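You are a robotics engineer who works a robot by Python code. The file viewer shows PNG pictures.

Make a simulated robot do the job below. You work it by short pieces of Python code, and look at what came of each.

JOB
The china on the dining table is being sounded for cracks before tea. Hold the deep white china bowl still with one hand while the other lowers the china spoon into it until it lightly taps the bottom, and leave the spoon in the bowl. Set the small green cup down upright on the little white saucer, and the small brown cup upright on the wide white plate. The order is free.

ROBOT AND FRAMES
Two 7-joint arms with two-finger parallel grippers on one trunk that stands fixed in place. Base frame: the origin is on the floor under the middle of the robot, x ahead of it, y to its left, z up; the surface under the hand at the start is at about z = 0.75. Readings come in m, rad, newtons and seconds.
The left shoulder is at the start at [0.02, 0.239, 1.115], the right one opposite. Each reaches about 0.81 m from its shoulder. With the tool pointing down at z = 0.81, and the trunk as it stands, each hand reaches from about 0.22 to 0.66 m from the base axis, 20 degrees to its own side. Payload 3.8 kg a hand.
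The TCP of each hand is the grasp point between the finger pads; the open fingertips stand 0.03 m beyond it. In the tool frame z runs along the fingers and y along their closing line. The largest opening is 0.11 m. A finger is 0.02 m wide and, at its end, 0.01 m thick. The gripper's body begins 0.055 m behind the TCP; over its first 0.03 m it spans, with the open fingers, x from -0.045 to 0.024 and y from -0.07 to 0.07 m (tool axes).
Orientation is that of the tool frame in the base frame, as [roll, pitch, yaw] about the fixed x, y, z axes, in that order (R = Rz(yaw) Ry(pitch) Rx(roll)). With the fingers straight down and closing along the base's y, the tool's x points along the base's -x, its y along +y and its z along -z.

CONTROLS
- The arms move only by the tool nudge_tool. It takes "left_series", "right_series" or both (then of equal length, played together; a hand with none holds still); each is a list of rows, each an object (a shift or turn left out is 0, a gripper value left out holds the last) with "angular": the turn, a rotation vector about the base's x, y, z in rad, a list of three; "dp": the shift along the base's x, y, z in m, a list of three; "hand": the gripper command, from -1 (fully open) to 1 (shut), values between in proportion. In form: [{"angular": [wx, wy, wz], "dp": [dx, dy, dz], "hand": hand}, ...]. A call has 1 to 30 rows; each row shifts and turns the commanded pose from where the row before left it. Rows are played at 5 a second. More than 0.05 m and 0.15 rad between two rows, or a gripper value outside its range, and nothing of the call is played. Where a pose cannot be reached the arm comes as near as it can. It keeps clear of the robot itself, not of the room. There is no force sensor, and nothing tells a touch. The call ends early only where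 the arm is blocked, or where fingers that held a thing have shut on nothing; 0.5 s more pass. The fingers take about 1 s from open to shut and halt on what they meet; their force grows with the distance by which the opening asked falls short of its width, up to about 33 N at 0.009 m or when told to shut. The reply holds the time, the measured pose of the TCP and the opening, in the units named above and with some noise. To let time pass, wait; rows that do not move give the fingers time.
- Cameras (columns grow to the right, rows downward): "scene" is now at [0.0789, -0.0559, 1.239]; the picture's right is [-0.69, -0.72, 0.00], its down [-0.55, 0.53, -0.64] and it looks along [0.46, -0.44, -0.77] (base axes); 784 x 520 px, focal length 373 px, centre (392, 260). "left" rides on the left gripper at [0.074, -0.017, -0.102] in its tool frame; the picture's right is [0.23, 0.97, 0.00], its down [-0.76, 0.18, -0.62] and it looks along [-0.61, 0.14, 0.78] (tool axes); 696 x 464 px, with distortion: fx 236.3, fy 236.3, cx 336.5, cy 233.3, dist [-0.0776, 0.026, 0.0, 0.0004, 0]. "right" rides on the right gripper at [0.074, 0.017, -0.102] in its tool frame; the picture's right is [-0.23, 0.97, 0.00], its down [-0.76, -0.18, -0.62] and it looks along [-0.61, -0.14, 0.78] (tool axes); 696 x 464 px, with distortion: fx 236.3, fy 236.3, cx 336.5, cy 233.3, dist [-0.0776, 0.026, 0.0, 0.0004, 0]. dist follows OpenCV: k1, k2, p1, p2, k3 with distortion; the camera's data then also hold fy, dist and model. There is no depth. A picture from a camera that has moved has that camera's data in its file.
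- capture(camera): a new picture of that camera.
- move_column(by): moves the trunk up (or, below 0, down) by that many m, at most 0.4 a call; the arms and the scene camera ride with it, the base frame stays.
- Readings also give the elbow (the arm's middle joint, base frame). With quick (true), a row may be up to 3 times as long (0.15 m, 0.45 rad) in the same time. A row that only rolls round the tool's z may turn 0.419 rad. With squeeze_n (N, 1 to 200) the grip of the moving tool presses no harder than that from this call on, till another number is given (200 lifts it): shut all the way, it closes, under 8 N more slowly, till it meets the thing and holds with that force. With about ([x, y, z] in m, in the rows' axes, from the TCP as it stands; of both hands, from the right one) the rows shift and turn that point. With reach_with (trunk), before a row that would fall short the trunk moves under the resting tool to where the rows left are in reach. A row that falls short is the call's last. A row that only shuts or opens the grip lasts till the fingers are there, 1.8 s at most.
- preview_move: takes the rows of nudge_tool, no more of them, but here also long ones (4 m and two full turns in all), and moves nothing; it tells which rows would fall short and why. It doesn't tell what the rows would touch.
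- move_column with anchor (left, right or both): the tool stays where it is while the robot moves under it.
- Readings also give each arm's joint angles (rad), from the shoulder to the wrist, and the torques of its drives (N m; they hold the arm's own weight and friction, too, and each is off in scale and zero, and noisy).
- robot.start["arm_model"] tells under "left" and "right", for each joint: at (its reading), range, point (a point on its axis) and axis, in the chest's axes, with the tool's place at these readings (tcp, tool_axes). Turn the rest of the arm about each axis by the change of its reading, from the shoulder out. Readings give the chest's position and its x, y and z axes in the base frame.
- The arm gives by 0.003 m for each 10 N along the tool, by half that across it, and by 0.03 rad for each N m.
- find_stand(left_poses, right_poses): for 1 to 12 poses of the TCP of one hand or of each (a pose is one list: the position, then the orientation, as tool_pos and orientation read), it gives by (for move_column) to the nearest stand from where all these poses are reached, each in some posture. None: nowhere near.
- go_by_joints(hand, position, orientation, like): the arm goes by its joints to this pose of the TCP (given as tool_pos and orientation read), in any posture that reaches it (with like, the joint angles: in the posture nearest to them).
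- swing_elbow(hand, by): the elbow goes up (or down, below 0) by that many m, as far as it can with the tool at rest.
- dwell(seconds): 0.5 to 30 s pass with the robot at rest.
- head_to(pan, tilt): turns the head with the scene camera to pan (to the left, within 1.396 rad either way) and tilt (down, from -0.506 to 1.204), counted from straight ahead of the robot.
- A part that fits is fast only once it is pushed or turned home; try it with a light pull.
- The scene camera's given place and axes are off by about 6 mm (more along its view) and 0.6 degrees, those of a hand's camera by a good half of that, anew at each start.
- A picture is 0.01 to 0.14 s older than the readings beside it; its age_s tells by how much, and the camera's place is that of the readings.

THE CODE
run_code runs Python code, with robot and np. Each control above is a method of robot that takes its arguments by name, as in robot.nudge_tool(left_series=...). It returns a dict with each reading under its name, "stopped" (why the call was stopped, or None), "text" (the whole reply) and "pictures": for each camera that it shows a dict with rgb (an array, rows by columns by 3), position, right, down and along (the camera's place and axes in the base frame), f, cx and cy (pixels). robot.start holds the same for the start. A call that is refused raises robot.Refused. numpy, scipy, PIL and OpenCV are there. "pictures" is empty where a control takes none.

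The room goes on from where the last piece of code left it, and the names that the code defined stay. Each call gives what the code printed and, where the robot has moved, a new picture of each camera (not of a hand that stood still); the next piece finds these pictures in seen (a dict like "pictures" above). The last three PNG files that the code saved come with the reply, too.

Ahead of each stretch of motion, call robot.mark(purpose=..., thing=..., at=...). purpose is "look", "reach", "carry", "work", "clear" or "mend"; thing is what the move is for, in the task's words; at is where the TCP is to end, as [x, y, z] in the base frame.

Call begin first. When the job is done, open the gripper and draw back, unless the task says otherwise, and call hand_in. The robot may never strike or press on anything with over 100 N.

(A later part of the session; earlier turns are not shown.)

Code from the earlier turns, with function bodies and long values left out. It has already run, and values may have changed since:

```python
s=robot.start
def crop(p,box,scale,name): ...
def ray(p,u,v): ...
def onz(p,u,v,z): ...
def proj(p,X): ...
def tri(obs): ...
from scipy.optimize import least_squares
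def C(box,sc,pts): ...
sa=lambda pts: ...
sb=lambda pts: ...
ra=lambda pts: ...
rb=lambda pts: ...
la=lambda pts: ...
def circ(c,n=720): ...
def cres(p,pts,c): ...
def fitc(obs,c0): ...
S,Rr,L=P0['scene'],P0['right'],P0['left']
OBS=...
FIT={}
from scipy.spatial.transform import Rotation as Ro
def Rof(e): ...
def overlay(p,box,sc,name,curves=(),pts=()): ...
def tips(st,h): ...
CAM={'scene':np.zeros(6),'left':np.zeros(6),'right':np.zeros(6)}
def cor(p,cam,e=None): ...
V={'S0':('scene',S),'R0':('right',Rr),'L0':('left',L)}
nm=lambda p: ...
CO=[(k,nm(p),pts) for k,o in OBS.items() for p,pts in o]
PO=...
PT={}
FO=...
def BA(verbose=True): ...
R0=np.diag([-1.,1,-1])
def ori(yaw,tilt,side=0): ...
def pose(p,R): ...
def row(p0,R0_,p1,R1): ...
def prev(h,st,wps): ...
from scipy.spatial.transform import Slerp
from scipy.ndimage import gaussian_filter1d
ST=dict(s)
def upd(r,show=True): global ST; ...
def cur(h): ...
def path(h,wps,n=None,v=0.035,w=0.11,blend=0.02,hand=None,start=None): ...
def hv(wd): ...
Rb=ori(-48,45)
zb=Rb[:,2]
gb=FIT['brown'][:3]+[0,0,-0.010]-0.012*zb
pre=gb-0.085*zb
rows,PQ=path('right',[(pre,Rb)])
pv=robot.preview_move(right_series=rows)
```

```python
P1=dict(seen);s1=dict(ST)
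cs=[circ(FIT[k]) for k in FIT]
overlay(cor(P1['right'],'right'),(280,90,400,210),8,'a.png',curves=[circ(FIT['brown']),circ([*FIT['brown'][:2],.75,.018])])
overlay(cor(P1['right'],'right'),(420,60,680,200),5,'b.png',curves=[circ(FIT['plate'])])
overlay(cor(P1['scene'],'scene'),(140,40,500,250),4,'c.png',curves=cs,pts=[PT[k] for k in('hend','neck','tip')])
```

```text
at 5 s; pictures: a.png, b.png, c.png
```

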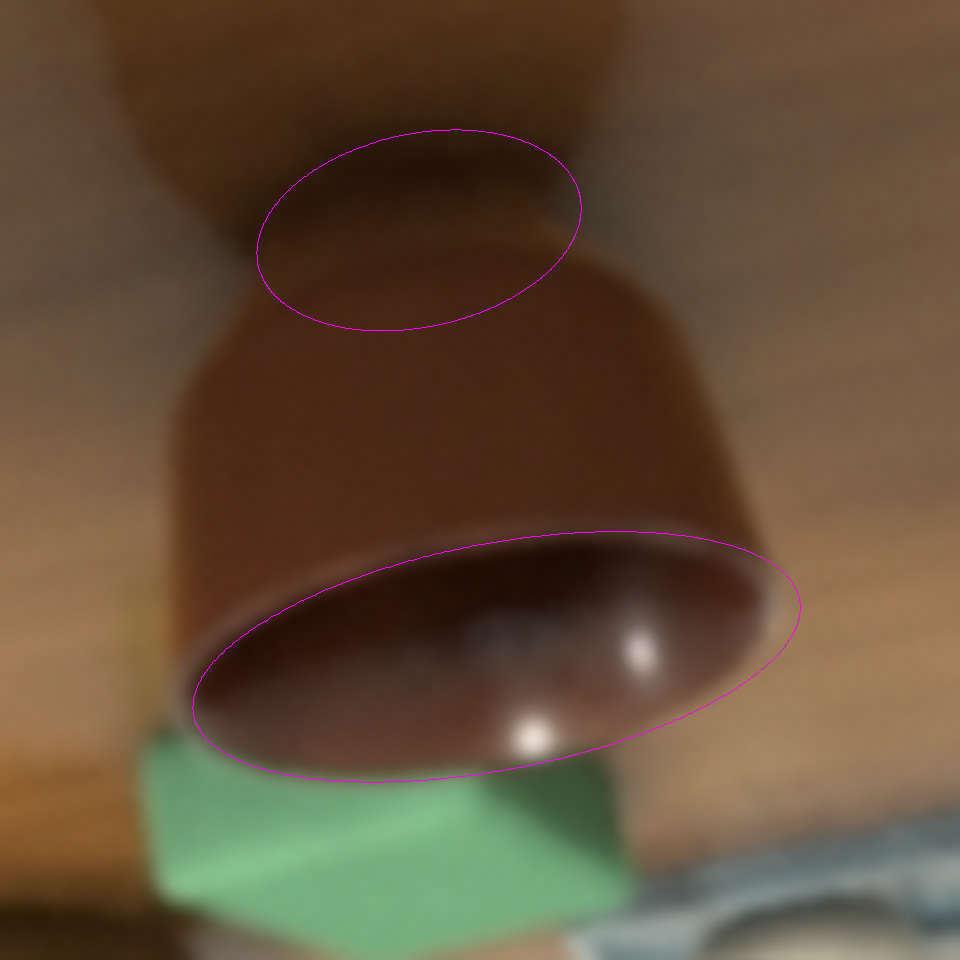

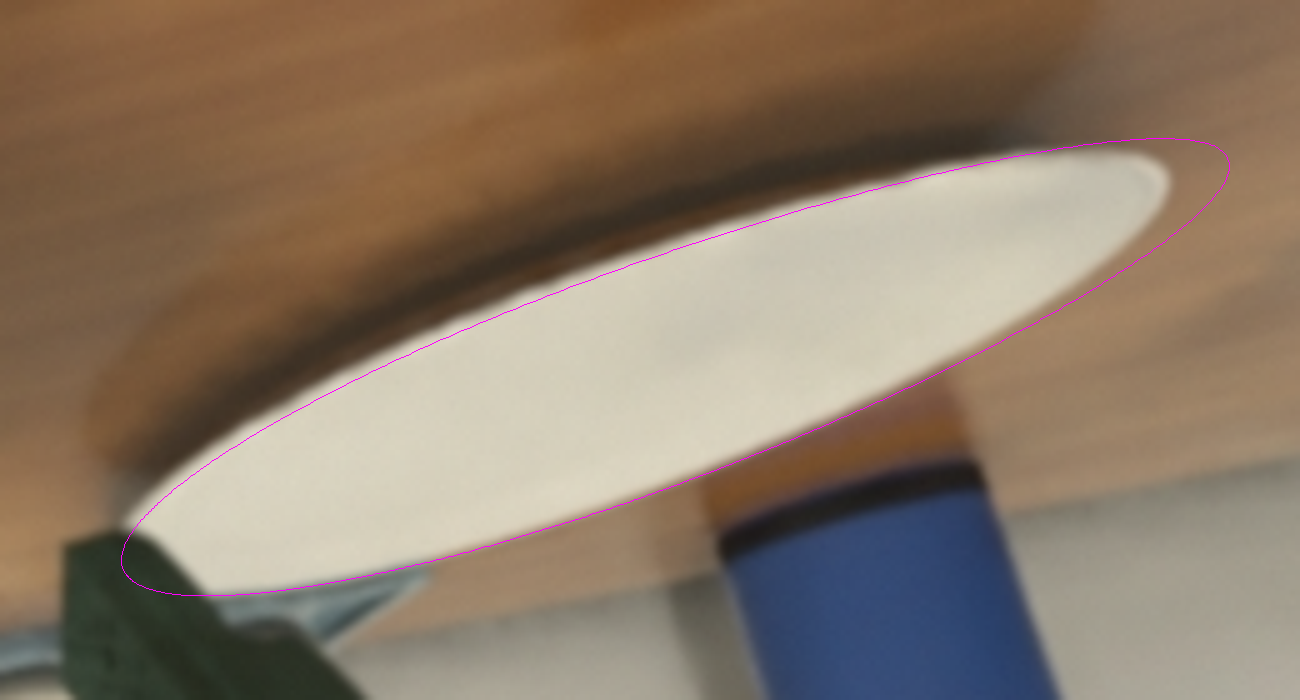

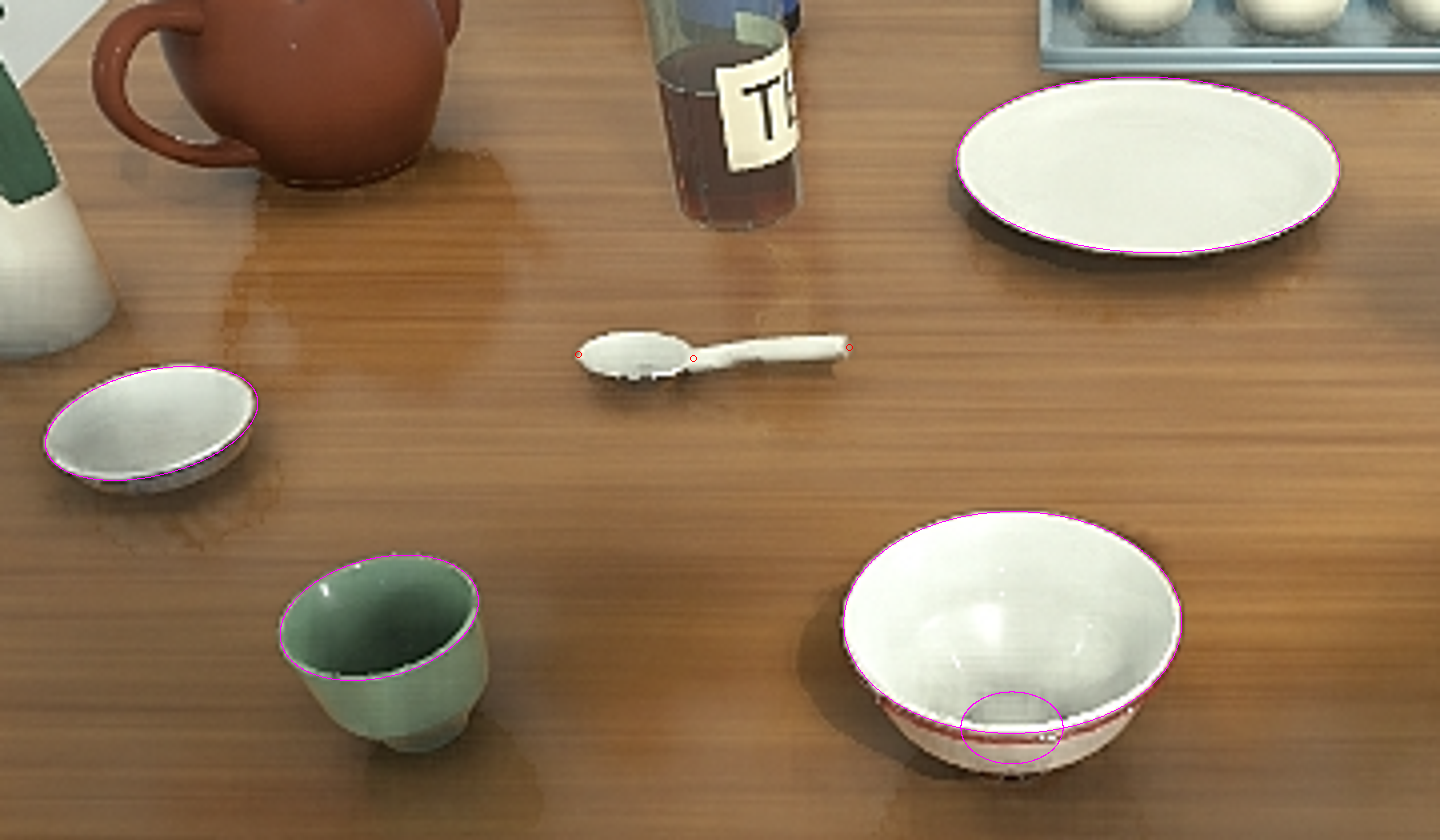

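```python
r=robot.capture(camera='right');p=r['pictures']['right'];print([k for k in r]);print(p['position'],P1['right']['position'],p['along'],P1['right']['along'])
V.update(S1=('scene',P1['scene']),R1=('right',P1['right']),L1=('left',P1['left']))
f=lambda pts:C((280,90),8,pts);g=lambda pts:C((420,60),5,pts);h_=lambda pts:C((140,40),4,pts)
CO+=[('brown','R1',f([(172,695),(300,592),(450,545),(600,522),(730,540),(782,600),(690,708),(520,765),(350,780)])),
('plate','R1',g([(130,520),(300,395),(500,302),(700,232),(900,176),(1090,149),(1170,182),(1090,272),(900,383),(700,470),(500,540),(300,588)])),
('plate','S1',h_([(958,162),(1140,77),(1339,170),(1160,254)])),
('bowl','S1',h_([(843,620),(1012,511),(1181,620),(1012,734)])),
('green','S1',h_([(279,635),(405,553),(480,600),(345,682)])),
('saucer','S1',h_([(45,442),(185,365),(257,405),(115,481)]))]
BA(False)
overlay(cor(p,'right'),(260,60,680,200),3.5,'b.png',curves=[circ(FIT['plate']),circ(FIT['brown'])])
overlay(cor(P1['left'],'left'),(0,0,300,260),4,'c.png',curves=[circ(FIT[k]) for k in FIT if k!='brown'],pts=[PT[k] for k in('hend','neck','tip')])
overlay(cor(P1['scene'],'scene'),(500,0,720,150),5,'a.png',curves=[circ(FIT['brown'])],pts=[p['position']])
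```

```text
['stopped', 'text', 'taken', 'pictures']
[ 0.2355 -0.5725  0.8774] [ 0.2355 -0.5725  0.8774] [ 0.5535 -0.823  -0.1275] [ 0.5535 -0.823  -0.1275]
scene [-0.0024  0.0015  0.006  -0.0011 -0.0001  0.008 ]
left [ 0.0025  0.0094 -0.0009  0.0009  0.0009 -0.0014]
right [ 0.0011 -0.0032 -0.0003 -0.0035 -0.0019  0.0019]
bowl [ 0.3593 -0.329   0.8063  0.0564]
bowlbot [ 0.359  -0.3284  0.7544  0.0184]
green [ 0.5172 -0.1806  0.7987  0.0329]
saucer [ 0.7412 -0.1866  0.7672  0.0428]
brown [ 0.3503 -0.7297  0.7995  0.0326]
plate [ 0.6029 -0.6677  0.769   0.1004]
trayR [ 0.5334 -0.9547  0.765 ]
hend [ 0.568  -0.4317  0.7729]
neck [ 0.6271 -0.3869  0.761 ]
corner [0.7507 0.1377 0.745 ]
tip [ 0.6678 -0.3519  0.7604]
trayL [ 0.7572 -0.7402  0.7591]
dz -0.0008699190638988337
at 5 s; pictures: b.png, c.png, a.png
```

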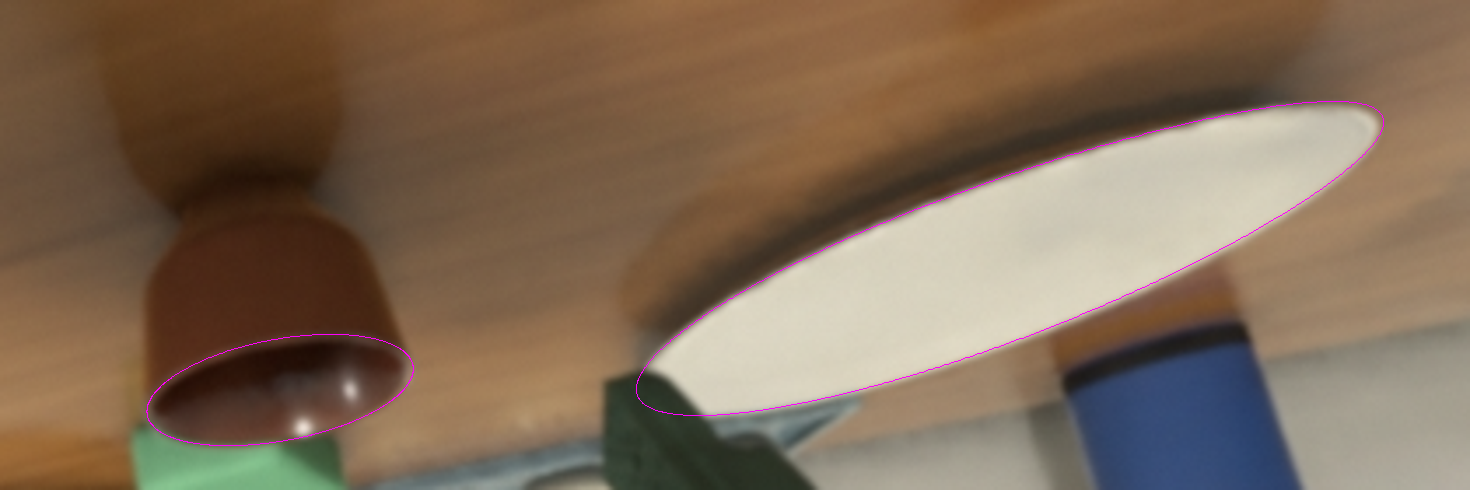

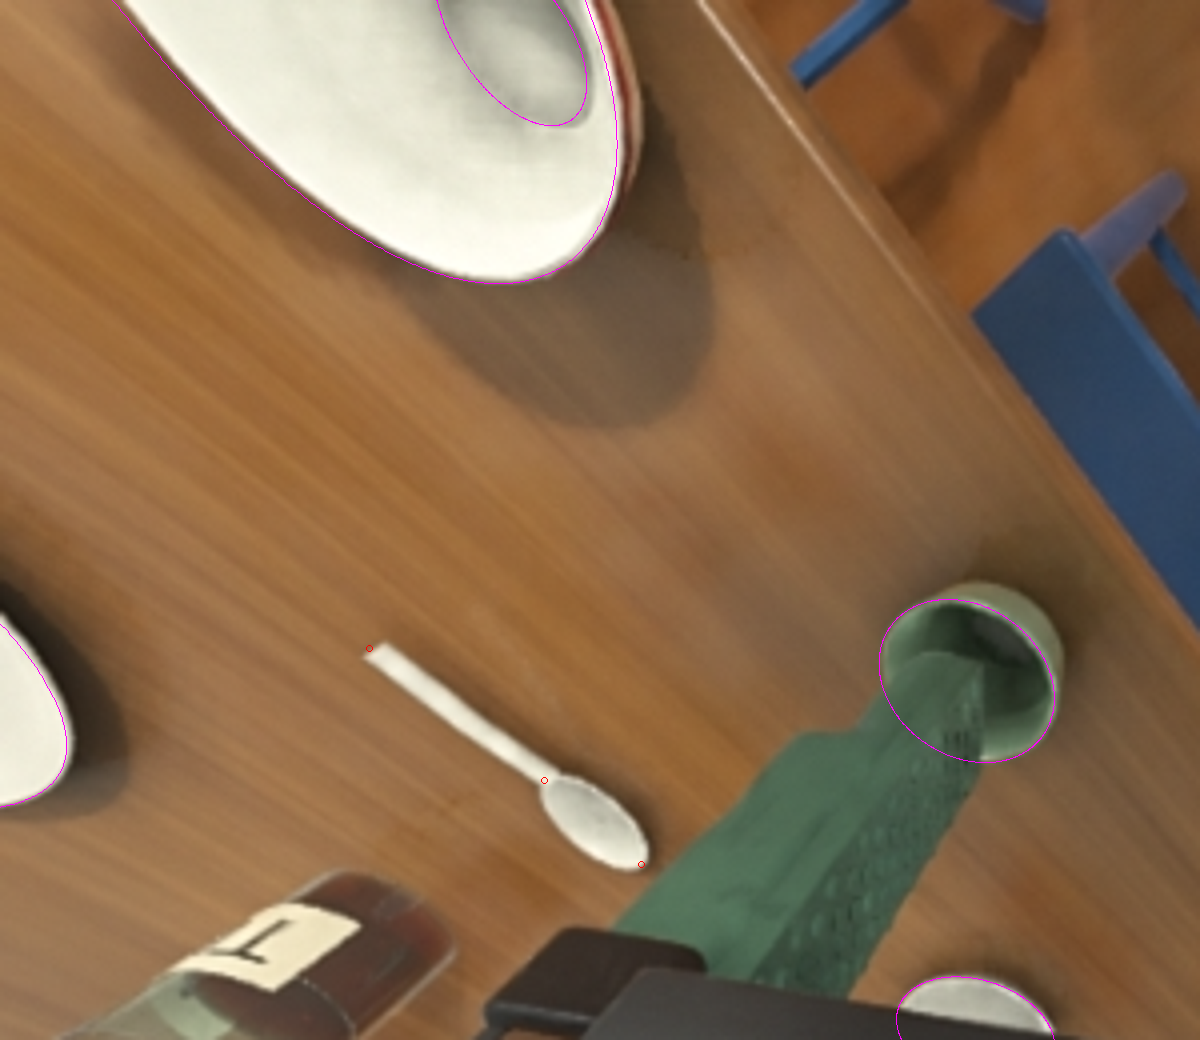

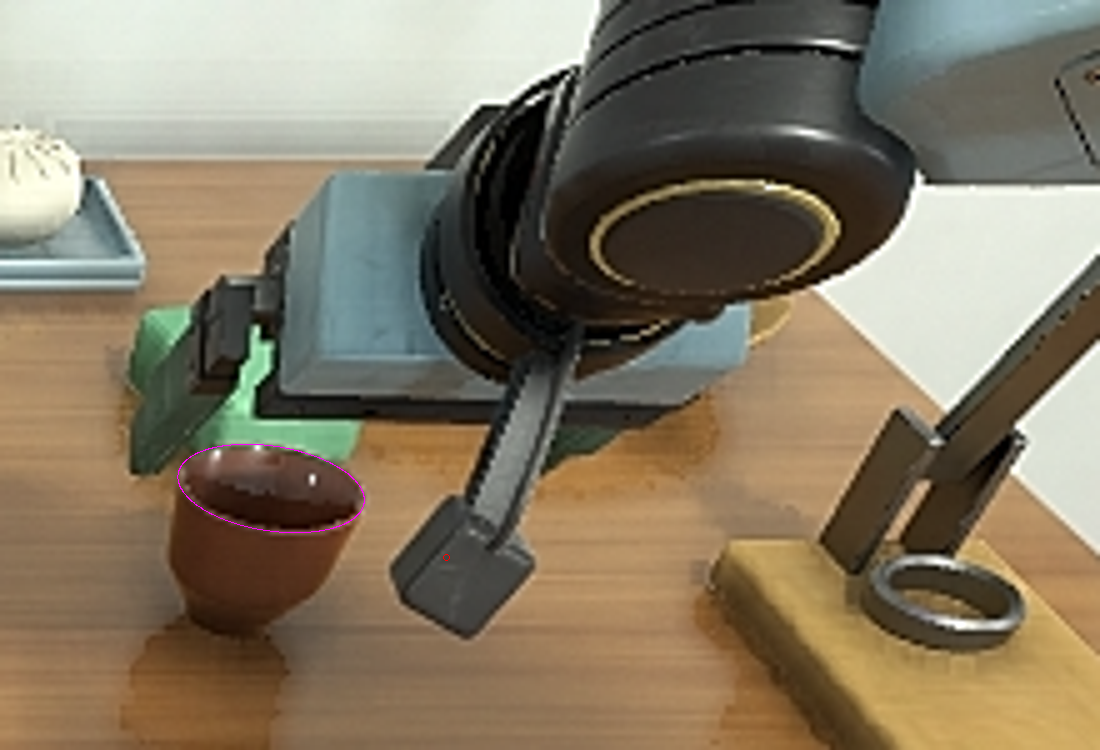

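```python
gb=FIT['brown'][:3]+[0,0,-0.011]-0.011*zb
rows,PQ=path('right',[(gb,Rb)],v=0.025)
upd(robot.nudge_tool(right_series=rows+[{'hand':1}],squeeze_n=12))
```

```text
time_s: 10.2
left_tool_pos: [0.4182, -0.0613, 1.0287]
left_orientation: [3.141, 0.0, -3.139]
left_grip_width: 0.1099
left_joint angles: [1.77, -0.054, -1.157, 1.244, 1.642, -2.012, 1.36]
left_joint torques: [15.58, 1.5, 7.15, -0.76, 0.06, 0.17, -0.07]
left_elbow: [0.3293, 0.1948, 1.0912]
right_tool_pos: [0.3429, -0.7234, 0.797]
right_orientation: [3.138, 0.787, 2.304]
right_grip_width: 0.0638
right_joint angles: [0.639, 1.831, -1.141, 1.679, 0.848, -0.613, 1.328]
right_joint torques: [3.02, 17.78, 5.8, 0.06, -0.33, 0.11, -0.04]
right_elbow: [-0.0028, -0.5551, 1.0688]
right joints allow a turn about the tool's z of: [1.745, -6.283]
trunk travel left (down, up): [-0.111, 0.459]
chest position: [0.0011, -0.0004, 1.0155]
chest axes: [[1.0, 0.0, 0.0], [0.0, 1.0, 0.0], [0.0, 0.0, 1.0]]
head pan, tilt: [-0.768, 0.878]
at 10 s; pictures: scene, right
```

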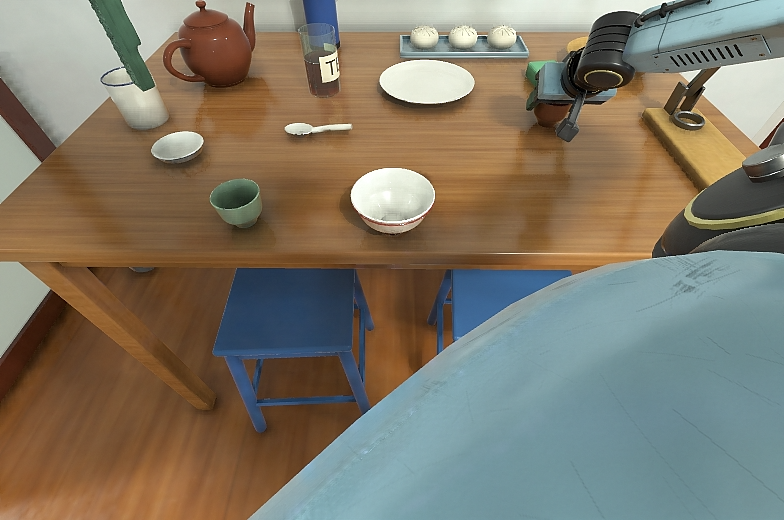

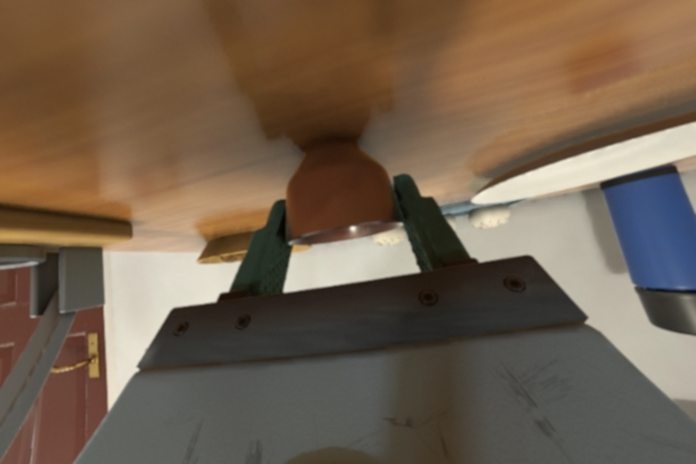

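```python
P2=dict(seen);s2=dict(ST)
overlay(cor(P2['right'],'right'),(250,100,450,270),6,'a.png',curves=[circ(FIT['brown']),circ([*FIT['brown'][:2],.747,.0175])])
pg,Rg=cur('right');offb=Rg.T@(FIT['brown'][:3]-pg)
Rp=ori(-36,45)
pl=np.r_[FIT['plate'][:2],FIT['brown'][2]]-Rp@offb   # TCP if the foot were at table level
print(pl)
robot.mark(purpose='carry',thing='small brown cup',at=list(map(float,pl+[0,0,.007])))
rows,PQ=path('right',[(pg+[0.005,0,.055],Rb),(pl+[-.02,0.003,.06],Rp),(pl+[0,0,.022],Rp)],v=0.03,blend=0.015)
pv=robot.preview_move(right_series=rows);print(len(rows),pv['text'])
if 'every row' in pv['text']: upd(robot.nudge_tool(right_series=rows))
```

```text
[ 0.59432549 -0.66310316  0.79701866]
15 every row is in reach
time_s: 12.4
left_tool_pos: [0.4184, -0.0612, 1.0286]
left_orientation: [3.141, 0.0, -3.139]
left_grip_width: 0.1099
left_joint angles: [1.77, -0.054, -1.155, 1.244, 1.641, -2.012, 1.36]
left_joint torques: [15.56, 1.24, 7.03, -0.86, 0.04, 0.17, -0.04]
left_elbow: [0.3293, 0.1948, 1.0912]
right_tool_pos: [0.4577, -0.6923, 0.8549]
right_orientation: [-3.134, 0.782, 2.406]
right_grip_width: 0.0515
right_joint angles: [0.716, 1.499, -0.735, 1.478, 0.941, -0.983, 0.881]
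right_joint torques: [6.26, 17.41, 6.84, 1.97, -0.31, 0.36, 0.02]
right_elbow: [0.0636, -0.5589, 0.9977]
right joints allow a turn about the tool's z of: [2.094, -3.84]
trunk travel left (down, up): [-0.113, 0.457]
chest position: [0.0013, -0.0004, 1.0155]
chest axes: [[1.0, 0.0, -0.0002], [0.0, 1.0, 0.0], [0.0002, 0.0, 1.0]]
head pan, tilt: [-0.768, 0.878]
stopped in row 8 (right hand): the held thing left the tool; the commanded pose is now the measured one
at 13 s; pictures: scene, right, a.png
```

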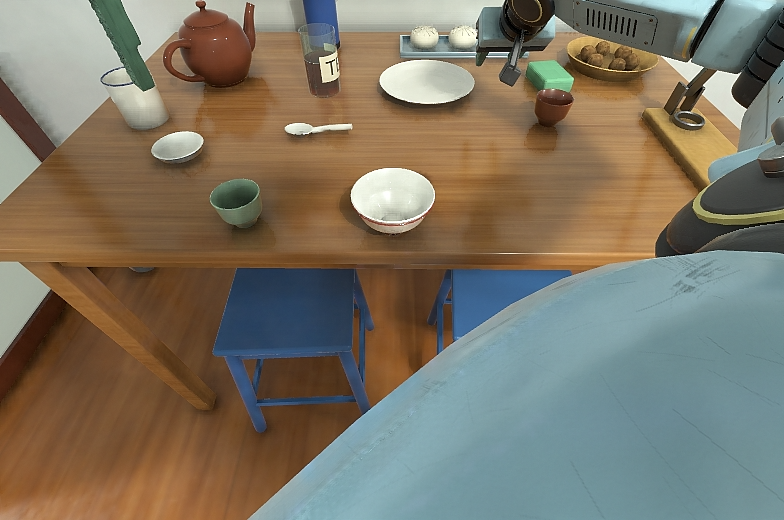

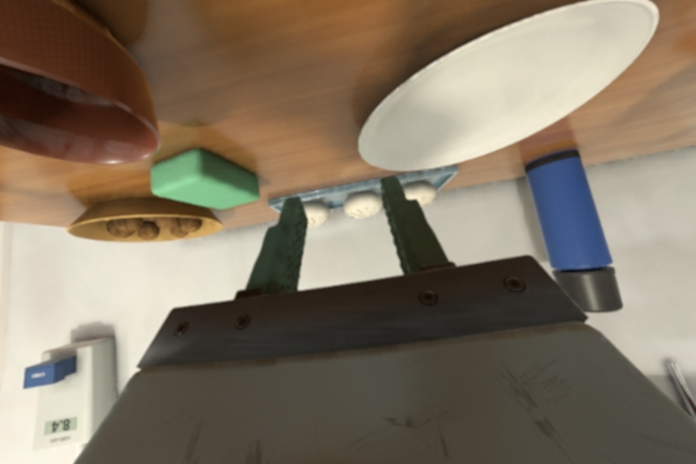

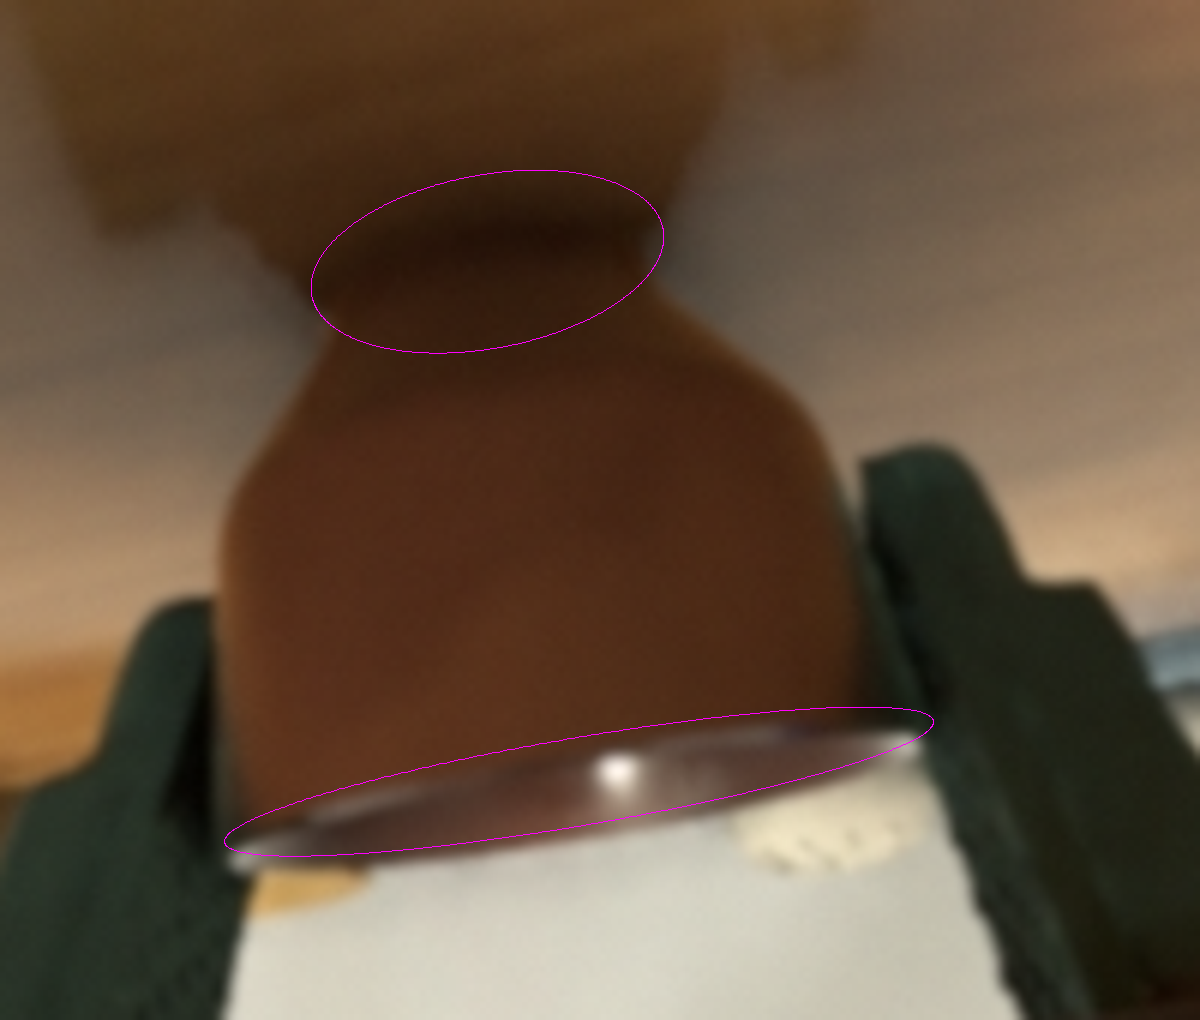

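```python
P3=dict(seen);s3=dict(ST)
print(rows[:5])
r=robot.capture(camera='right');p=r['pictures']['right']
overlay(cor(p,'right'),(0,0,696,330),2,'b.png',curves=[circ(FIT['plate']),circ(FIT['brown'])],pts=tips(ST,'right'))
a=np.hstack([P1['scene']['rgb'][70:150,515:590],P2['scene']['rgb'][70:150,515:590],P3['scene']['rgb'][70:150,515:590]])
crop(a,(0,0,225,80),7,'a.png')
print({k:v for k,v in ST.items() if k not in('pictures','text','arm_model')})
```

```text
[{'dp': [0.0003246448377511313, 2.051061942509591e-07, 0.003563038712059985], 'angular': [-3.293240005318192e-05, 0.00019163598851982852, -0.000174739347439312]}, {'dp': [0.0012900905971077181, 7.532526840492437e-06, 0.013895194865298], 'angular': [-0.00012845618212531813, 0.0007473110881618612, -0.0006591478327210402]}, {'dp': [0.003522842746380206, 0.00040735748906184366, 0.022754375476298216], 'angular': [-0.0002113859142106206, 0.001221861819488273, 0.0002292003557386834]}, {'dp': [0.014946190816916949, 0.003835593536849591, 0.013784659627546159], 'angular': [-0.0001301480046214243, 0.0007240772211239258, 0.012027670211287879]}, {'dp': [0.025589613408208867, 0.0071197462622981655, 0.001893903598393476], 'angular': [-1.363687454306599e-05, 7.125897020765844e-05, 0.023492731482980284]}]
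{'stopped': 'stopped in row 8 (right hand): the held thing left the tool; the commanded pose is now the measured one', 'time_s': 12.4, 'left_tool_pos': [0.4184, -0.0612, 1.0286], 'left_orientation': [3.141, 0.0, -3.139], 'left_grip_width': 0.1099, 'left_joint angles': [1.77, -0.054, -1.155, 1.244, 1.641, -2.012, 1.36], 'left_joint torques': [15.56, 1.24, 7.03, -0.86, 0.04, 0.17, -0.04], 'left_elbow': [0.3293, 0.1948, 1.0912], 'right_tool_pos': [0.4577, -0.6923, 0.8549], 'right_orientation': [-3.134, 0.782, 2.406], 'right_grip_width': 0.0515, 'right_joint angles': [0.716, 1.499, -0.735, 1.478, 0.941, -0.983, 0.881], 'right_joint torques': [6.26, 17.41, 6.84, 1.97, -0.31, 0.36, 0.02], 'right_elbow': [0.0636, -0.5589, 0.9977], 'trunk travel left (down, up)': [-0.113, 0.457], 'chest position': [0.0013, -0.0004, 1.0155], 'chest axes': [[1.0, 0.0, -0.0002], [0.0, 1.0, 0.0], [0.0002, 0.0, 1.0]], 'head pan, tilt': [-0.768, 0.878], "right joints allow a turn about the tool's z of": [2.094, -3.84], 'stopped in row 8 (right hand)': 'the held thing left the tool; the commanded pose is now the measured one'}
at 15 s; pictures: b.png, a.png
```

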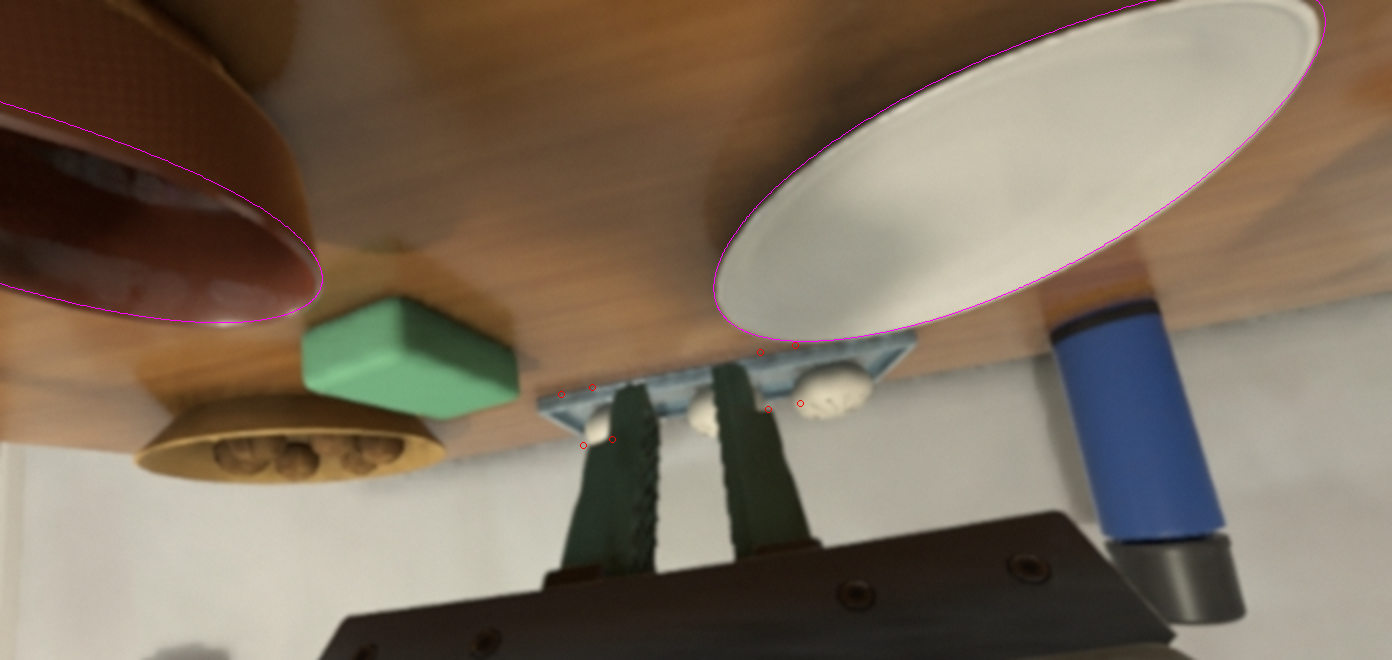

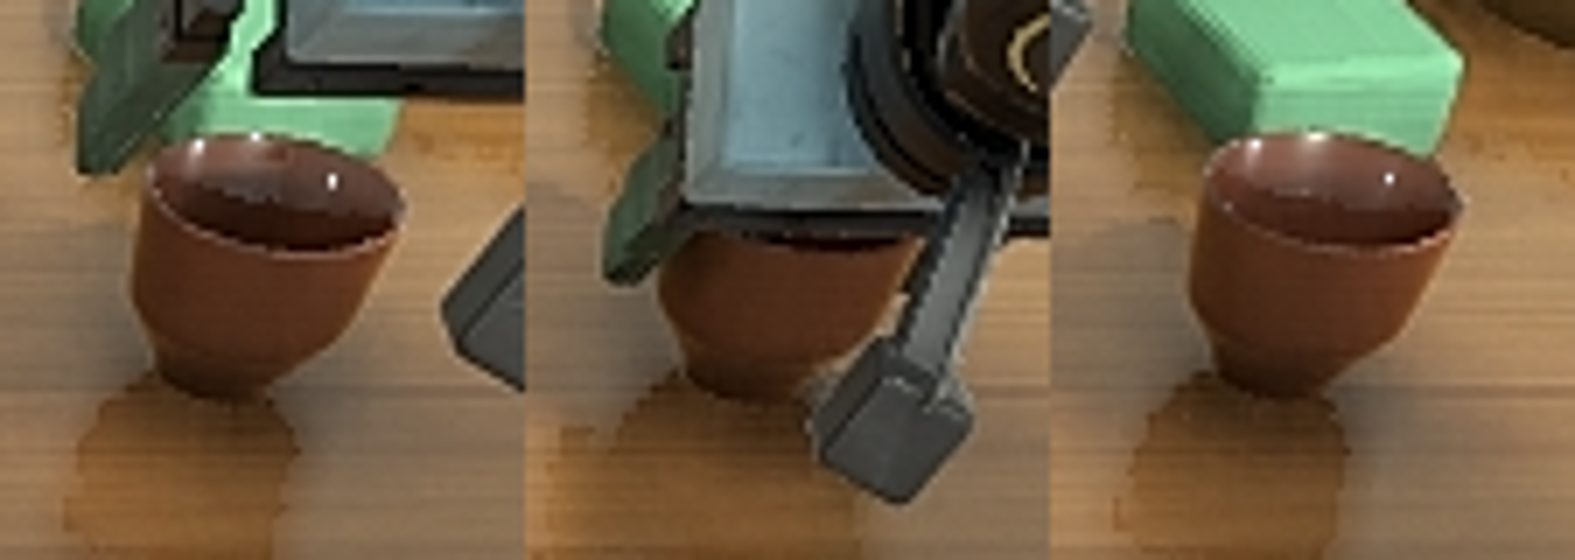

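```python
from scipy.ndimage import map_coordinates, gaussian_filter
def edges(p,c,rng=4,n=40,sign=0,thr=6,mask=None):
    im=gaussian_filter(p['rgb'].astype(float),(0.6,0.6,0));q=proj(p,circ(c,n+1))[:-1];q2=proj(p,circ(c,721));out=[]
    H,W=im.shape[:2];cen=proj(p,c[:3])[0]
    for i in range(n):
        j=int(i*720/n);t=q2[j+1]-q2[j];nn=np.array([t[1],-t[0]])/np.linalg.norm(t)
        if nn@(q[i]-cen)<0: nn=-nn
        if not(rng+2<q[i][0]<W-rng-2 and rng+2<q[i][1]<H-rng-2): continue
        if mask and not mask(*q[i]): continue
        ss=np.arange(-rng,rng,.1);xy=q[i]+ss[:,None]*nn
        pr=np.array([map_coordinates(im[:,:,k],[xy[:,1]-.5,xy[:,0]-.5],order=1) for k in range(3)])
        gq=gaussian_filter1d(pr,6,axis=1,order=1)*10
        m=np.linalg.norm(gq,axis=0) if sign==0 else sign*gq[2]
        k=np.argmax(m)
        if m[k]>thr and 3<k<len(ss)-4: out.append(xy[k])
    return np.array(out)
V['R3']=('right',p);V['S3']=('scene',P3['scene']);V['R2']=('right',P2['right'])
CO.append(('plate','R3',edges(cor(p,'right'),FIT['plate'],sign=-1,n=30)))
CO.append(('plate','R2',edges(cor(P2['right'],'right'),FIT['plate'],sign=-1,n=30,mask=lambda u,v:u<680)))
FIT['brown2']=FIT['brown'].copy()
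CO.append(('brown2','R3',C((0,0),2,[(3,110),(130,152),(250,208),(320,280),(225,325),(100,310),(3,288)])))
CO.append(('brown2','S3',C((515,70),7,[(1203-1050,172),(1300-1050,131),(1465-1050,205),(1375-1050,253)])))
BA(True)
```

```text
bowl S0 [ 0.  -0.  -0.   0.1 -0.7 -0.2  0.  -0.1]
bowl R0 [ 0.5  0.3  0.5 -0.  -0.1  0.1 -0.   1.1]
bowl L0 [-0.9  0.6 -0.3 -0.2 -0.3  0.  -1. ]
bowlbot R0 [-0.1 -0.4 -0.5 -0. ]
bowlbot L0 [0.3 0.  0.1 0.4]
bowlbot S0 [ 0.  -0.4  0.9]
green S0 [ 0.1  0.2  0.3  0.1 -0.6 -0.1]
green R0 [ 0.  -1.6  0.5 -0.1 -0.5  0.1]
green L0 [-0.1 -0.7  0.  -0.1]
saucer S0 [-0.   0.2 -0.3  0.3 -0.3 -0.1]
saucer L0 [ 0.1  0.2 -0.3  0.2]
brown S0 [-0.3 -0.1  0.2 -0.1]
brown R0 [-0.2 -0.5 -0.1 -0.4 -0.2 -0.1]
plate S0 [ 0.4 -0.1  0.5  0.4  0.4 -1.  -1.2  0.1]
plate R0 [0.8 1.2 0.2 0.7 0.1 0.2]
plate L0 [-0.2  0.3 -0.4  0.1 -0.4 -0.2  0.3]
brown R1 [ 0.6 -0.5 -0.4  0.6  0.9 -0.2  0.2  0.2 -0. ]
plate R1 [-0.4  0.3  0.4  0.2  0.4  0.  -0.6  0.2  0.3 -0.1  0.1  0.4]
plate S1 [-0.1  0.   0.1  0.1]
bowl S1 [ 0.2 -0.  -0.2  0. ]
green S1 [0.2 0.4 0.3 0.3]
saucer S1 [ 0.   0.2 -0.1  0.1]
plate R3 [-0.1  0.   0.2  0.2  0.3  0.4  0.2 -0.1 -0.3  0.1  0.  -0.1 -0.1  0.2 -0.1 -0.2  0.1 -0.2 -0.2 -0.1  0.1  0.1 -0.4 -0.1 -0.2 -0.2 -0.2]
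plate R2 [ 0.1  0.4  0.3  0.4  0.3  0.2  0.3  0.2  0.1 -0.4 -0.3  0.   0.   0.7  0.9  1.   0.1  0.4 -0.2 -0.1]
brown2 R3 [-0.2  0.3 -0.1  0.   0.1 -0.6  0.4]
brown2 S3 [-0.  -0.1  0.2 -0.2]
hend S0 [0.1 0.4]
hend R0 [0.1 0.5]
hend L0 [-0.1 -0.2]
neck S0 [0.  0.1]
neck R0 [0.1 0. ]
neck L0 [-0.1  0.1]
tip S0 [ 0.5 -0.3]
tip R0 [-0.   0.7]
tip L0 [ 0.9 -0.5]
corner S0 [0.4 0.4]
corner R0 [0.1 1.2]
corner L0 [ 0.4 -0.1]
trayR S0 [ 0.4 -0.1]
trayR R0 [0.2 0.1]
trayL S0 [-0.3  0.7]
trayL L0 [-0.4  0.3]
f R0 [ 0.8 -0.7]
f R0 [0.4 0.3]
f R0 [-0.1 -0.5]
f R0 [-0.8 -0.1]
f L0 [-0.1 -0.1]
f L0 [-0.2  0.5]
f L0 [-0.1 -0.3]
f L0 [-0.4  0.4]
f S0 [0.3 0.5]
f S0 [-0.3  0.6]
f S0 [-0.1 -0.2]
f S0 [-0.6 -0.4]
scene [-0.0029  0.0014  0.0043 -0.0007 -0.0004  0.0078]
left [ 0.0037  0.0099 -0.0015  0.0009  0.0012 -0.0016]
right [ 0.0028 -0.0042 -0.0032 -0.0035 -0.0015  0.0016]
bowl [ 0.359  -0.3293  0.8064  0.0564]
bowlbot [ 0.3587 -0.3288  0.7544  0.0185]
green [ 0.5168 -0.1807  0.7984  0.0329]
saucer [ 0.7412 -0.1864  0.7666  0.0428]
brown [ 0.3506 -0.7306  0.7997  0.0327]
plate [ 0.6035 -0.6679  0.7688  0.1003]
brown2 [ 0.349  -0.7309  0.8001  0.0327]
trayR [ 0.5339 -0.9551  0.7656]
hend [ 0.5679 -0.4318  0.7728]
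neck [ 0.6269 -0.3869  0.7608]
corner [0.7505 0.1382 0.7439]
tip [ 0.6676 -0.3519  0.7602]
trayL [ 0.7573 -0.74    0.7592]
dz -0.0010968154542090002
at 15 s; pictures: none, as the robot has not moved
```

```python
cb=FIT['brown2'][:3].copy()
gb=cb+[0,0,-0.018]-0.008*zb
robot.mark(purpose='mend',thing='small brown cup',at=list(map(float,gb)))
rows,PQ=path('right',[(gb-0.085*zb,Rb),(gb,Rb)],v=0.025,blend=0.012,hand=-1)
pv=robot.preview_move(right_series=rows);print(len(rows),pv['text'])
for a,b in PQ: print(a.round(3),(Rb.T@(a-gb)).round(3))
```

```text
13 every row is in reach
[ 0.458 -0.692  0.855] [-0.083  0.107 -0.012]
[ 0.455 -0.692  0.855] [-0.081  0.105 -0.014]
[ 0.443 -0.691  0.854] [-0.075  0.096 -0.019]
[ 0.422 -0.69   0.853] [-0.063  0.082 -0.029]
[ 0.398 -0.688  0.852] [-0.05   0.065 -0.041]
[ 0.374 -0.687  0.851] [-0.038  0.049 -0.052]
[ 0.351 -0.685  0.85 ] [-0.025  0.032 -0.063]
[ 0.327 -0.684  0.849] [-0.012  0.015 -0.074]
[ 0.312 -0.685  0.844] [-0.002  0.003 -0.077]
[ 0.317 -0.696  0.83 ] [-0.     0.    -0.059]
[ 0.328 -0.708  0.813] [ 0.     0.    -0.036]
[ 0.338 -0.719  0.798] [-0.    -0.    -0.015]
[ 0.344 -0.725  0.79 ] [-0.    -0.    -0.003]
[ 0.345 -0.727  0.788] [-0. -0. -0.]
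at 15 s; pictures: scene, right
```

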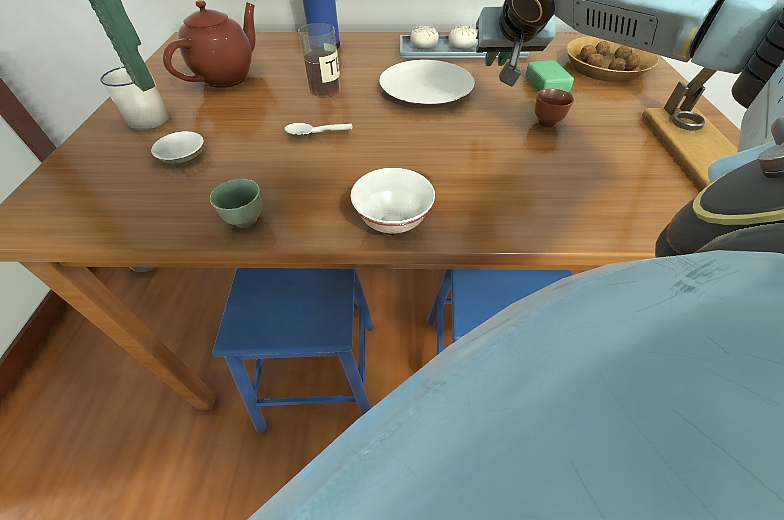

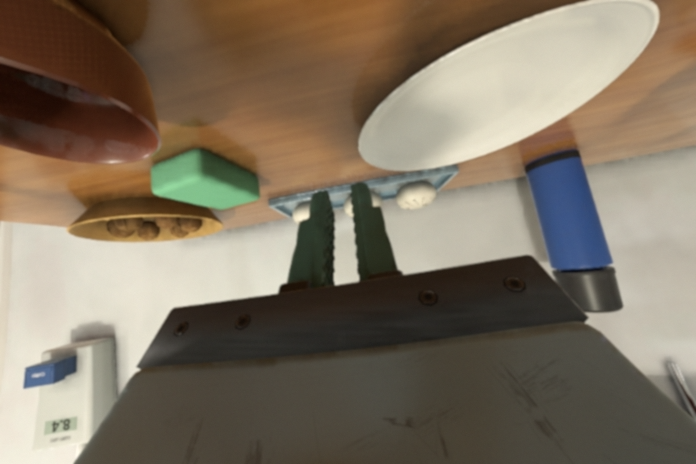

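```python
rows,PQ=path('right',[(gb-0.08*zb,Rb)],v=0.03,hand=-1)
upd(robot.nudge_tool(right_series=rows,squeeze_n=200),False);print(ST['time_s'],ST['right_grip_width'],ST['stopped'])
if ST['right_grip_width']>0.105:
    rows,PQ=path('right',[(gb,Rb)],v=0.025,hand=-1)
    upd(robot.nudge_tool(right_series=rows),False);print(ST['time_s'],ST['right_tool_pos'],ST['stopped'])
    pA=robot.capture(camera='right')['pictures']['right']
    upd(robot.nudge_tool(right_series=[{'hand':hv(0.056)}]))
    pB=robot.capture(camera='right')['pictures']['right']
    overlay(cor(pA,'right'),(220,110,470,290),5,'a.png',curves=[circ(FIT['brown2'])],pts=[])
    overlay(cor(pB,'right'),(220,110,470,290),5,'b.png',curves=[circ(FIT['brown2'])],pts=tips(ST,'right'))
```

```text
17.5 0.1097 None
19.3 [0.3433, -0.7268, 0.7888] None
time_s: 20.2
left_tool_pos: [0.4181, -0.0613, 1.0287]
left_orientation: [3.141, 0.0, -3.139]
left_grip_width: 0.1099
left_joint angles: [1.77, -0.054, -1.155, 1.244, 1.641, -2.014, 1.36]
left_joint torques: [15.72, 1.47, 7.07, -0.52, 0.03, 0.2, -0.05]
left_elbow: [0.3293, 0.1948, 1.0912]
right_tool_pos: [0.3433, -0.727, 0.7887]
right_orientation: [-3.133, 0.787, 2.309]
right_grip_width: 0.0631
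right_joint angles: [0.6, 1.817, -1.129, 1.66, 0.829, -0.6, 1.351]
right_joint torques: [3.17, 18.26, 5.78, 0.18, -0.34, 0.07, -0.03]
right_elbow: [0.0002, -0.5587, 1.0683]
right joints allow a turn about the tool's z of: [1.745, -6.283]
trunk travel left (down, up): [-0.113, 0.457]
chest position: [0.0011, -0.0004, 1.0155]
chest axes: [[1.0, 0.0, 0.0], [0.0, 1.0, 0.0], [0.0, 0.0, 1.0]]
head pan, tilt: [-0.768, 0.878]
at 20 s; pictures: scene, right, a.png, b.png
```

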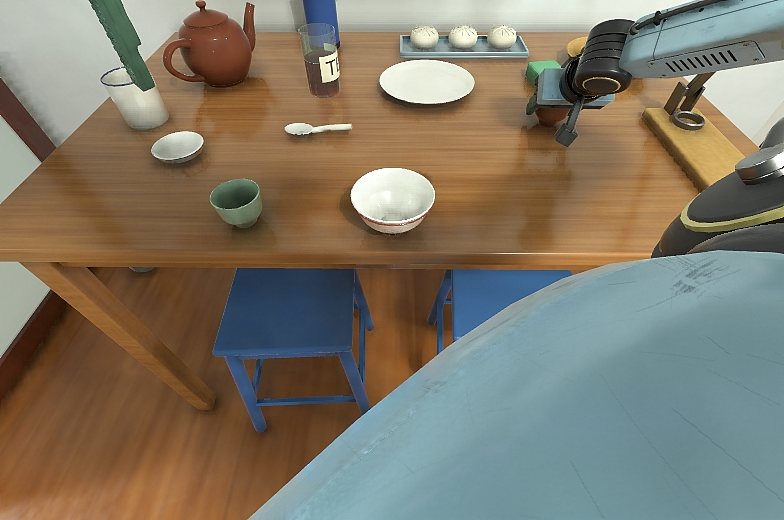

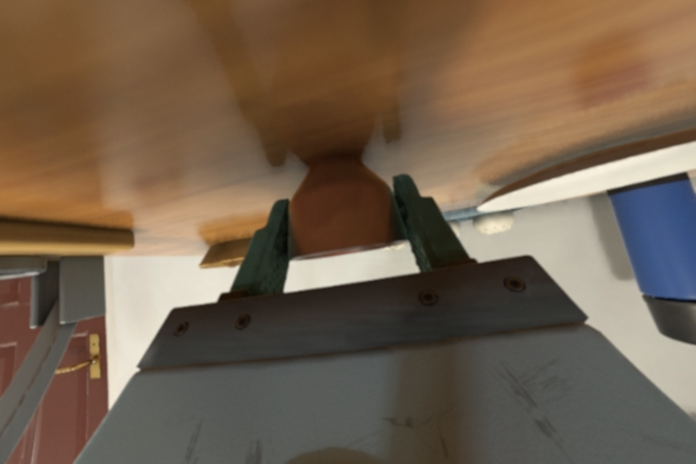

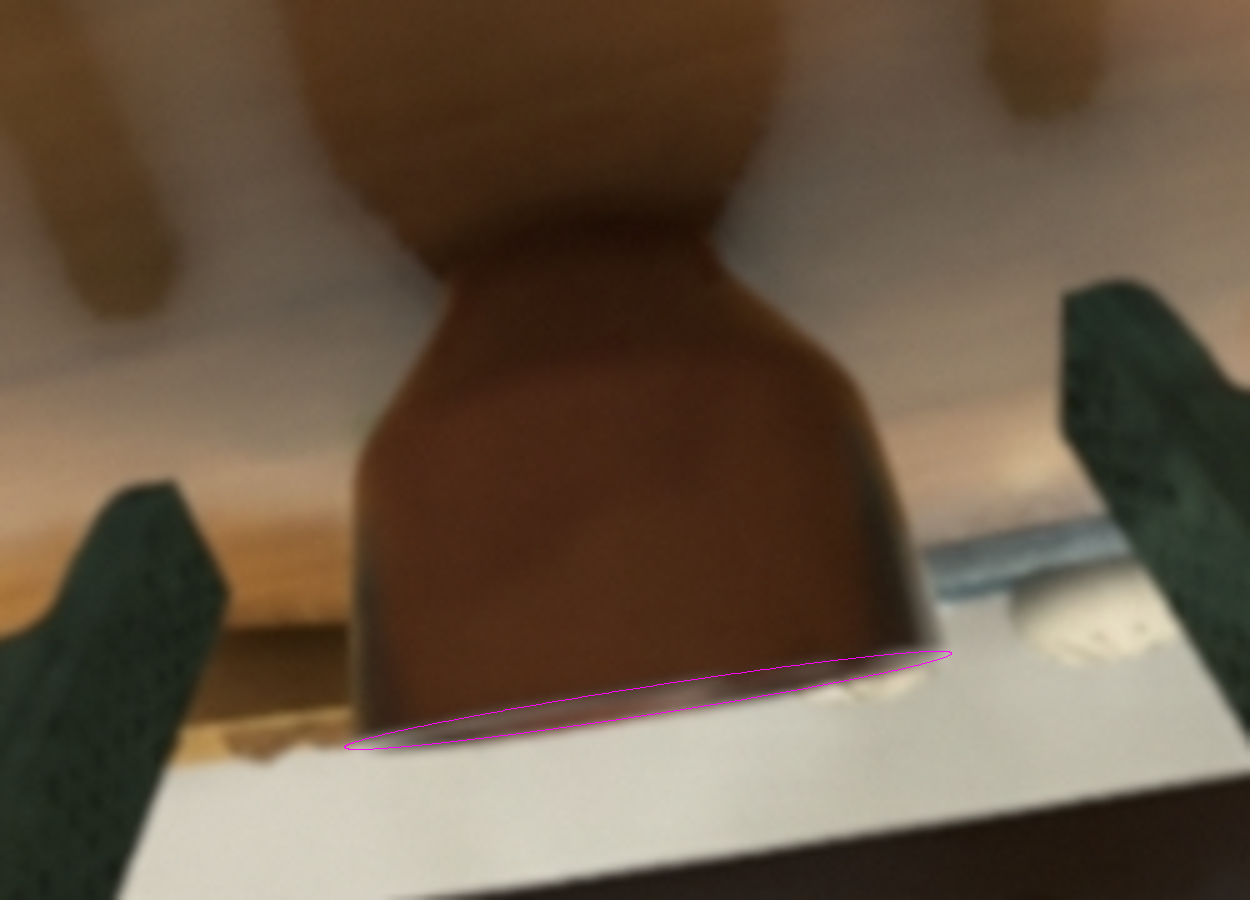

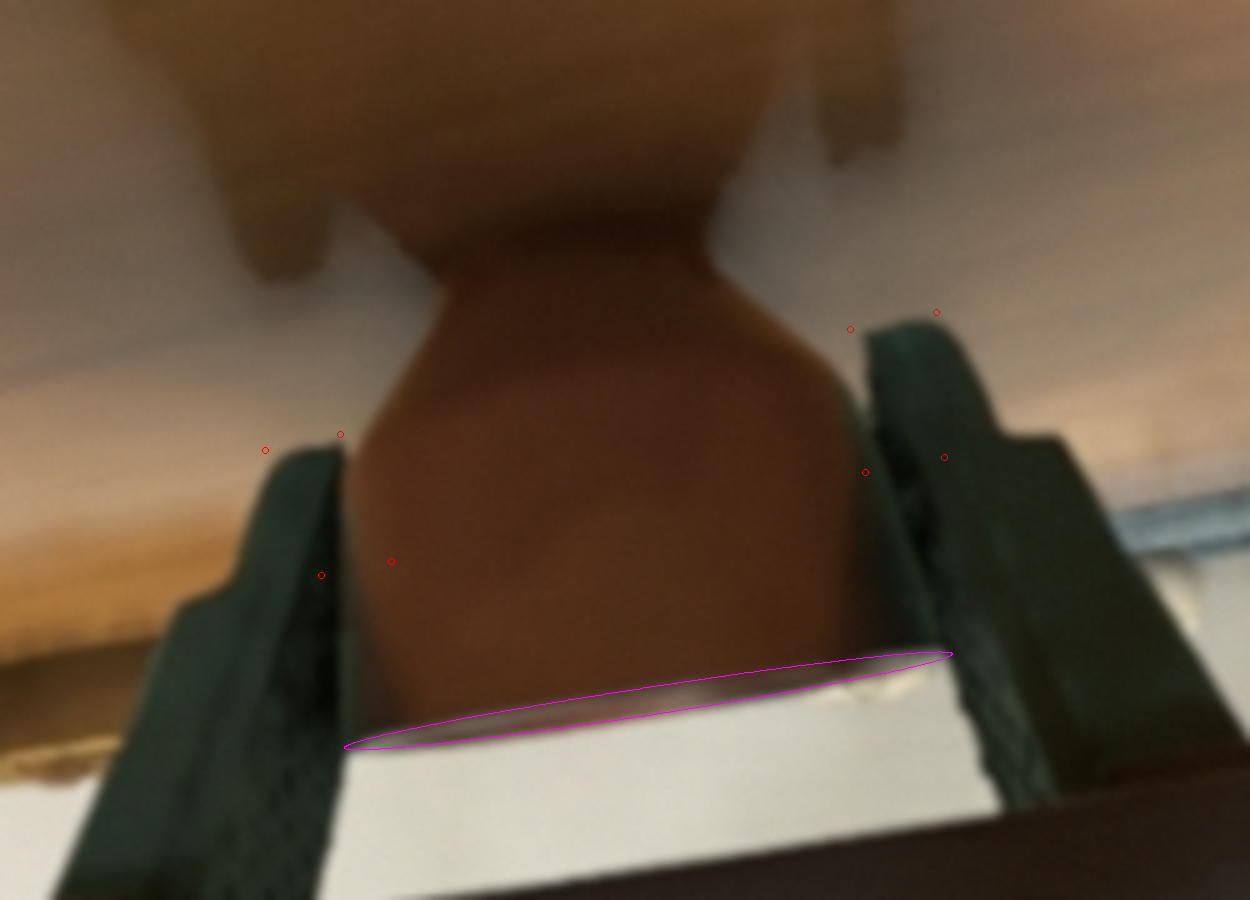

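```python
pg,Rg=cur('right');offb=Rg.T@(cb-pg)
Rp=Ro.from_euler('z',12,degrees=True).as_matrix()@Rg
pl=np.r_[FIT['plate'][:2],cb[2]]-Rp@offb
print(pl)
robot.mark(purpose='carry',thing='small brown cup',at=list(map(float,pl+[0,0,.007])))
rows,PQ=path('right',[(pg+[0.002,0,.02],Rg)],n=4,hand=hv(0.056))
upd(robot.nudge_tool(right_series=rows))
```

```text
[ 0.59714558 -0.66527674  0.7887    ]
time_s: 21.3
left_tool_pos: [0.4182, -0.0613, 1.0287]
left_orientation: [3.141, 0.0, -3.139]
left_grip_width: 0.1099
left_joint angles: [1.77, -0.054, -1.155, 1.244, 1.641, -2.014, 1.36]
left_joint torques: [15.71, 1.59, 7.0, -0.74, 0.04, 0.14, -0.05]
left_elbow: [0.3293, 0.1948, 1.0912]
right_tool_pos: [0.3453, -0.7269, 0.8072]
right_orientation: [-3.136, 0.783, 2.309]
right_grip_width: 0.0631
right_joint angles: [0.602, 1.841, -1.087, 1.674, 0.892, -0.628, 1.292]
right_joint torques: [3.51, 19.07, 6.08, 0.13, -0.35, 0.16, -0.06]
right_elbow: [-0.0033, -0.5574, 1.0743]
right joints allow a turn about the tool's z of: [1.745, -6.283]
trunk travel left (down, up): [-0.113, 0.457]
chest position: [0.0011, -0.0004, 1.0155]
chest axes: [[1.0, 0.0, 0.0], [0.0, 1.0, 0.0], [0.0, 0.0, 1.0]]
head pan, tilt: [-0.768, 0.878]
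at 21 s; pictures: scene, right
```

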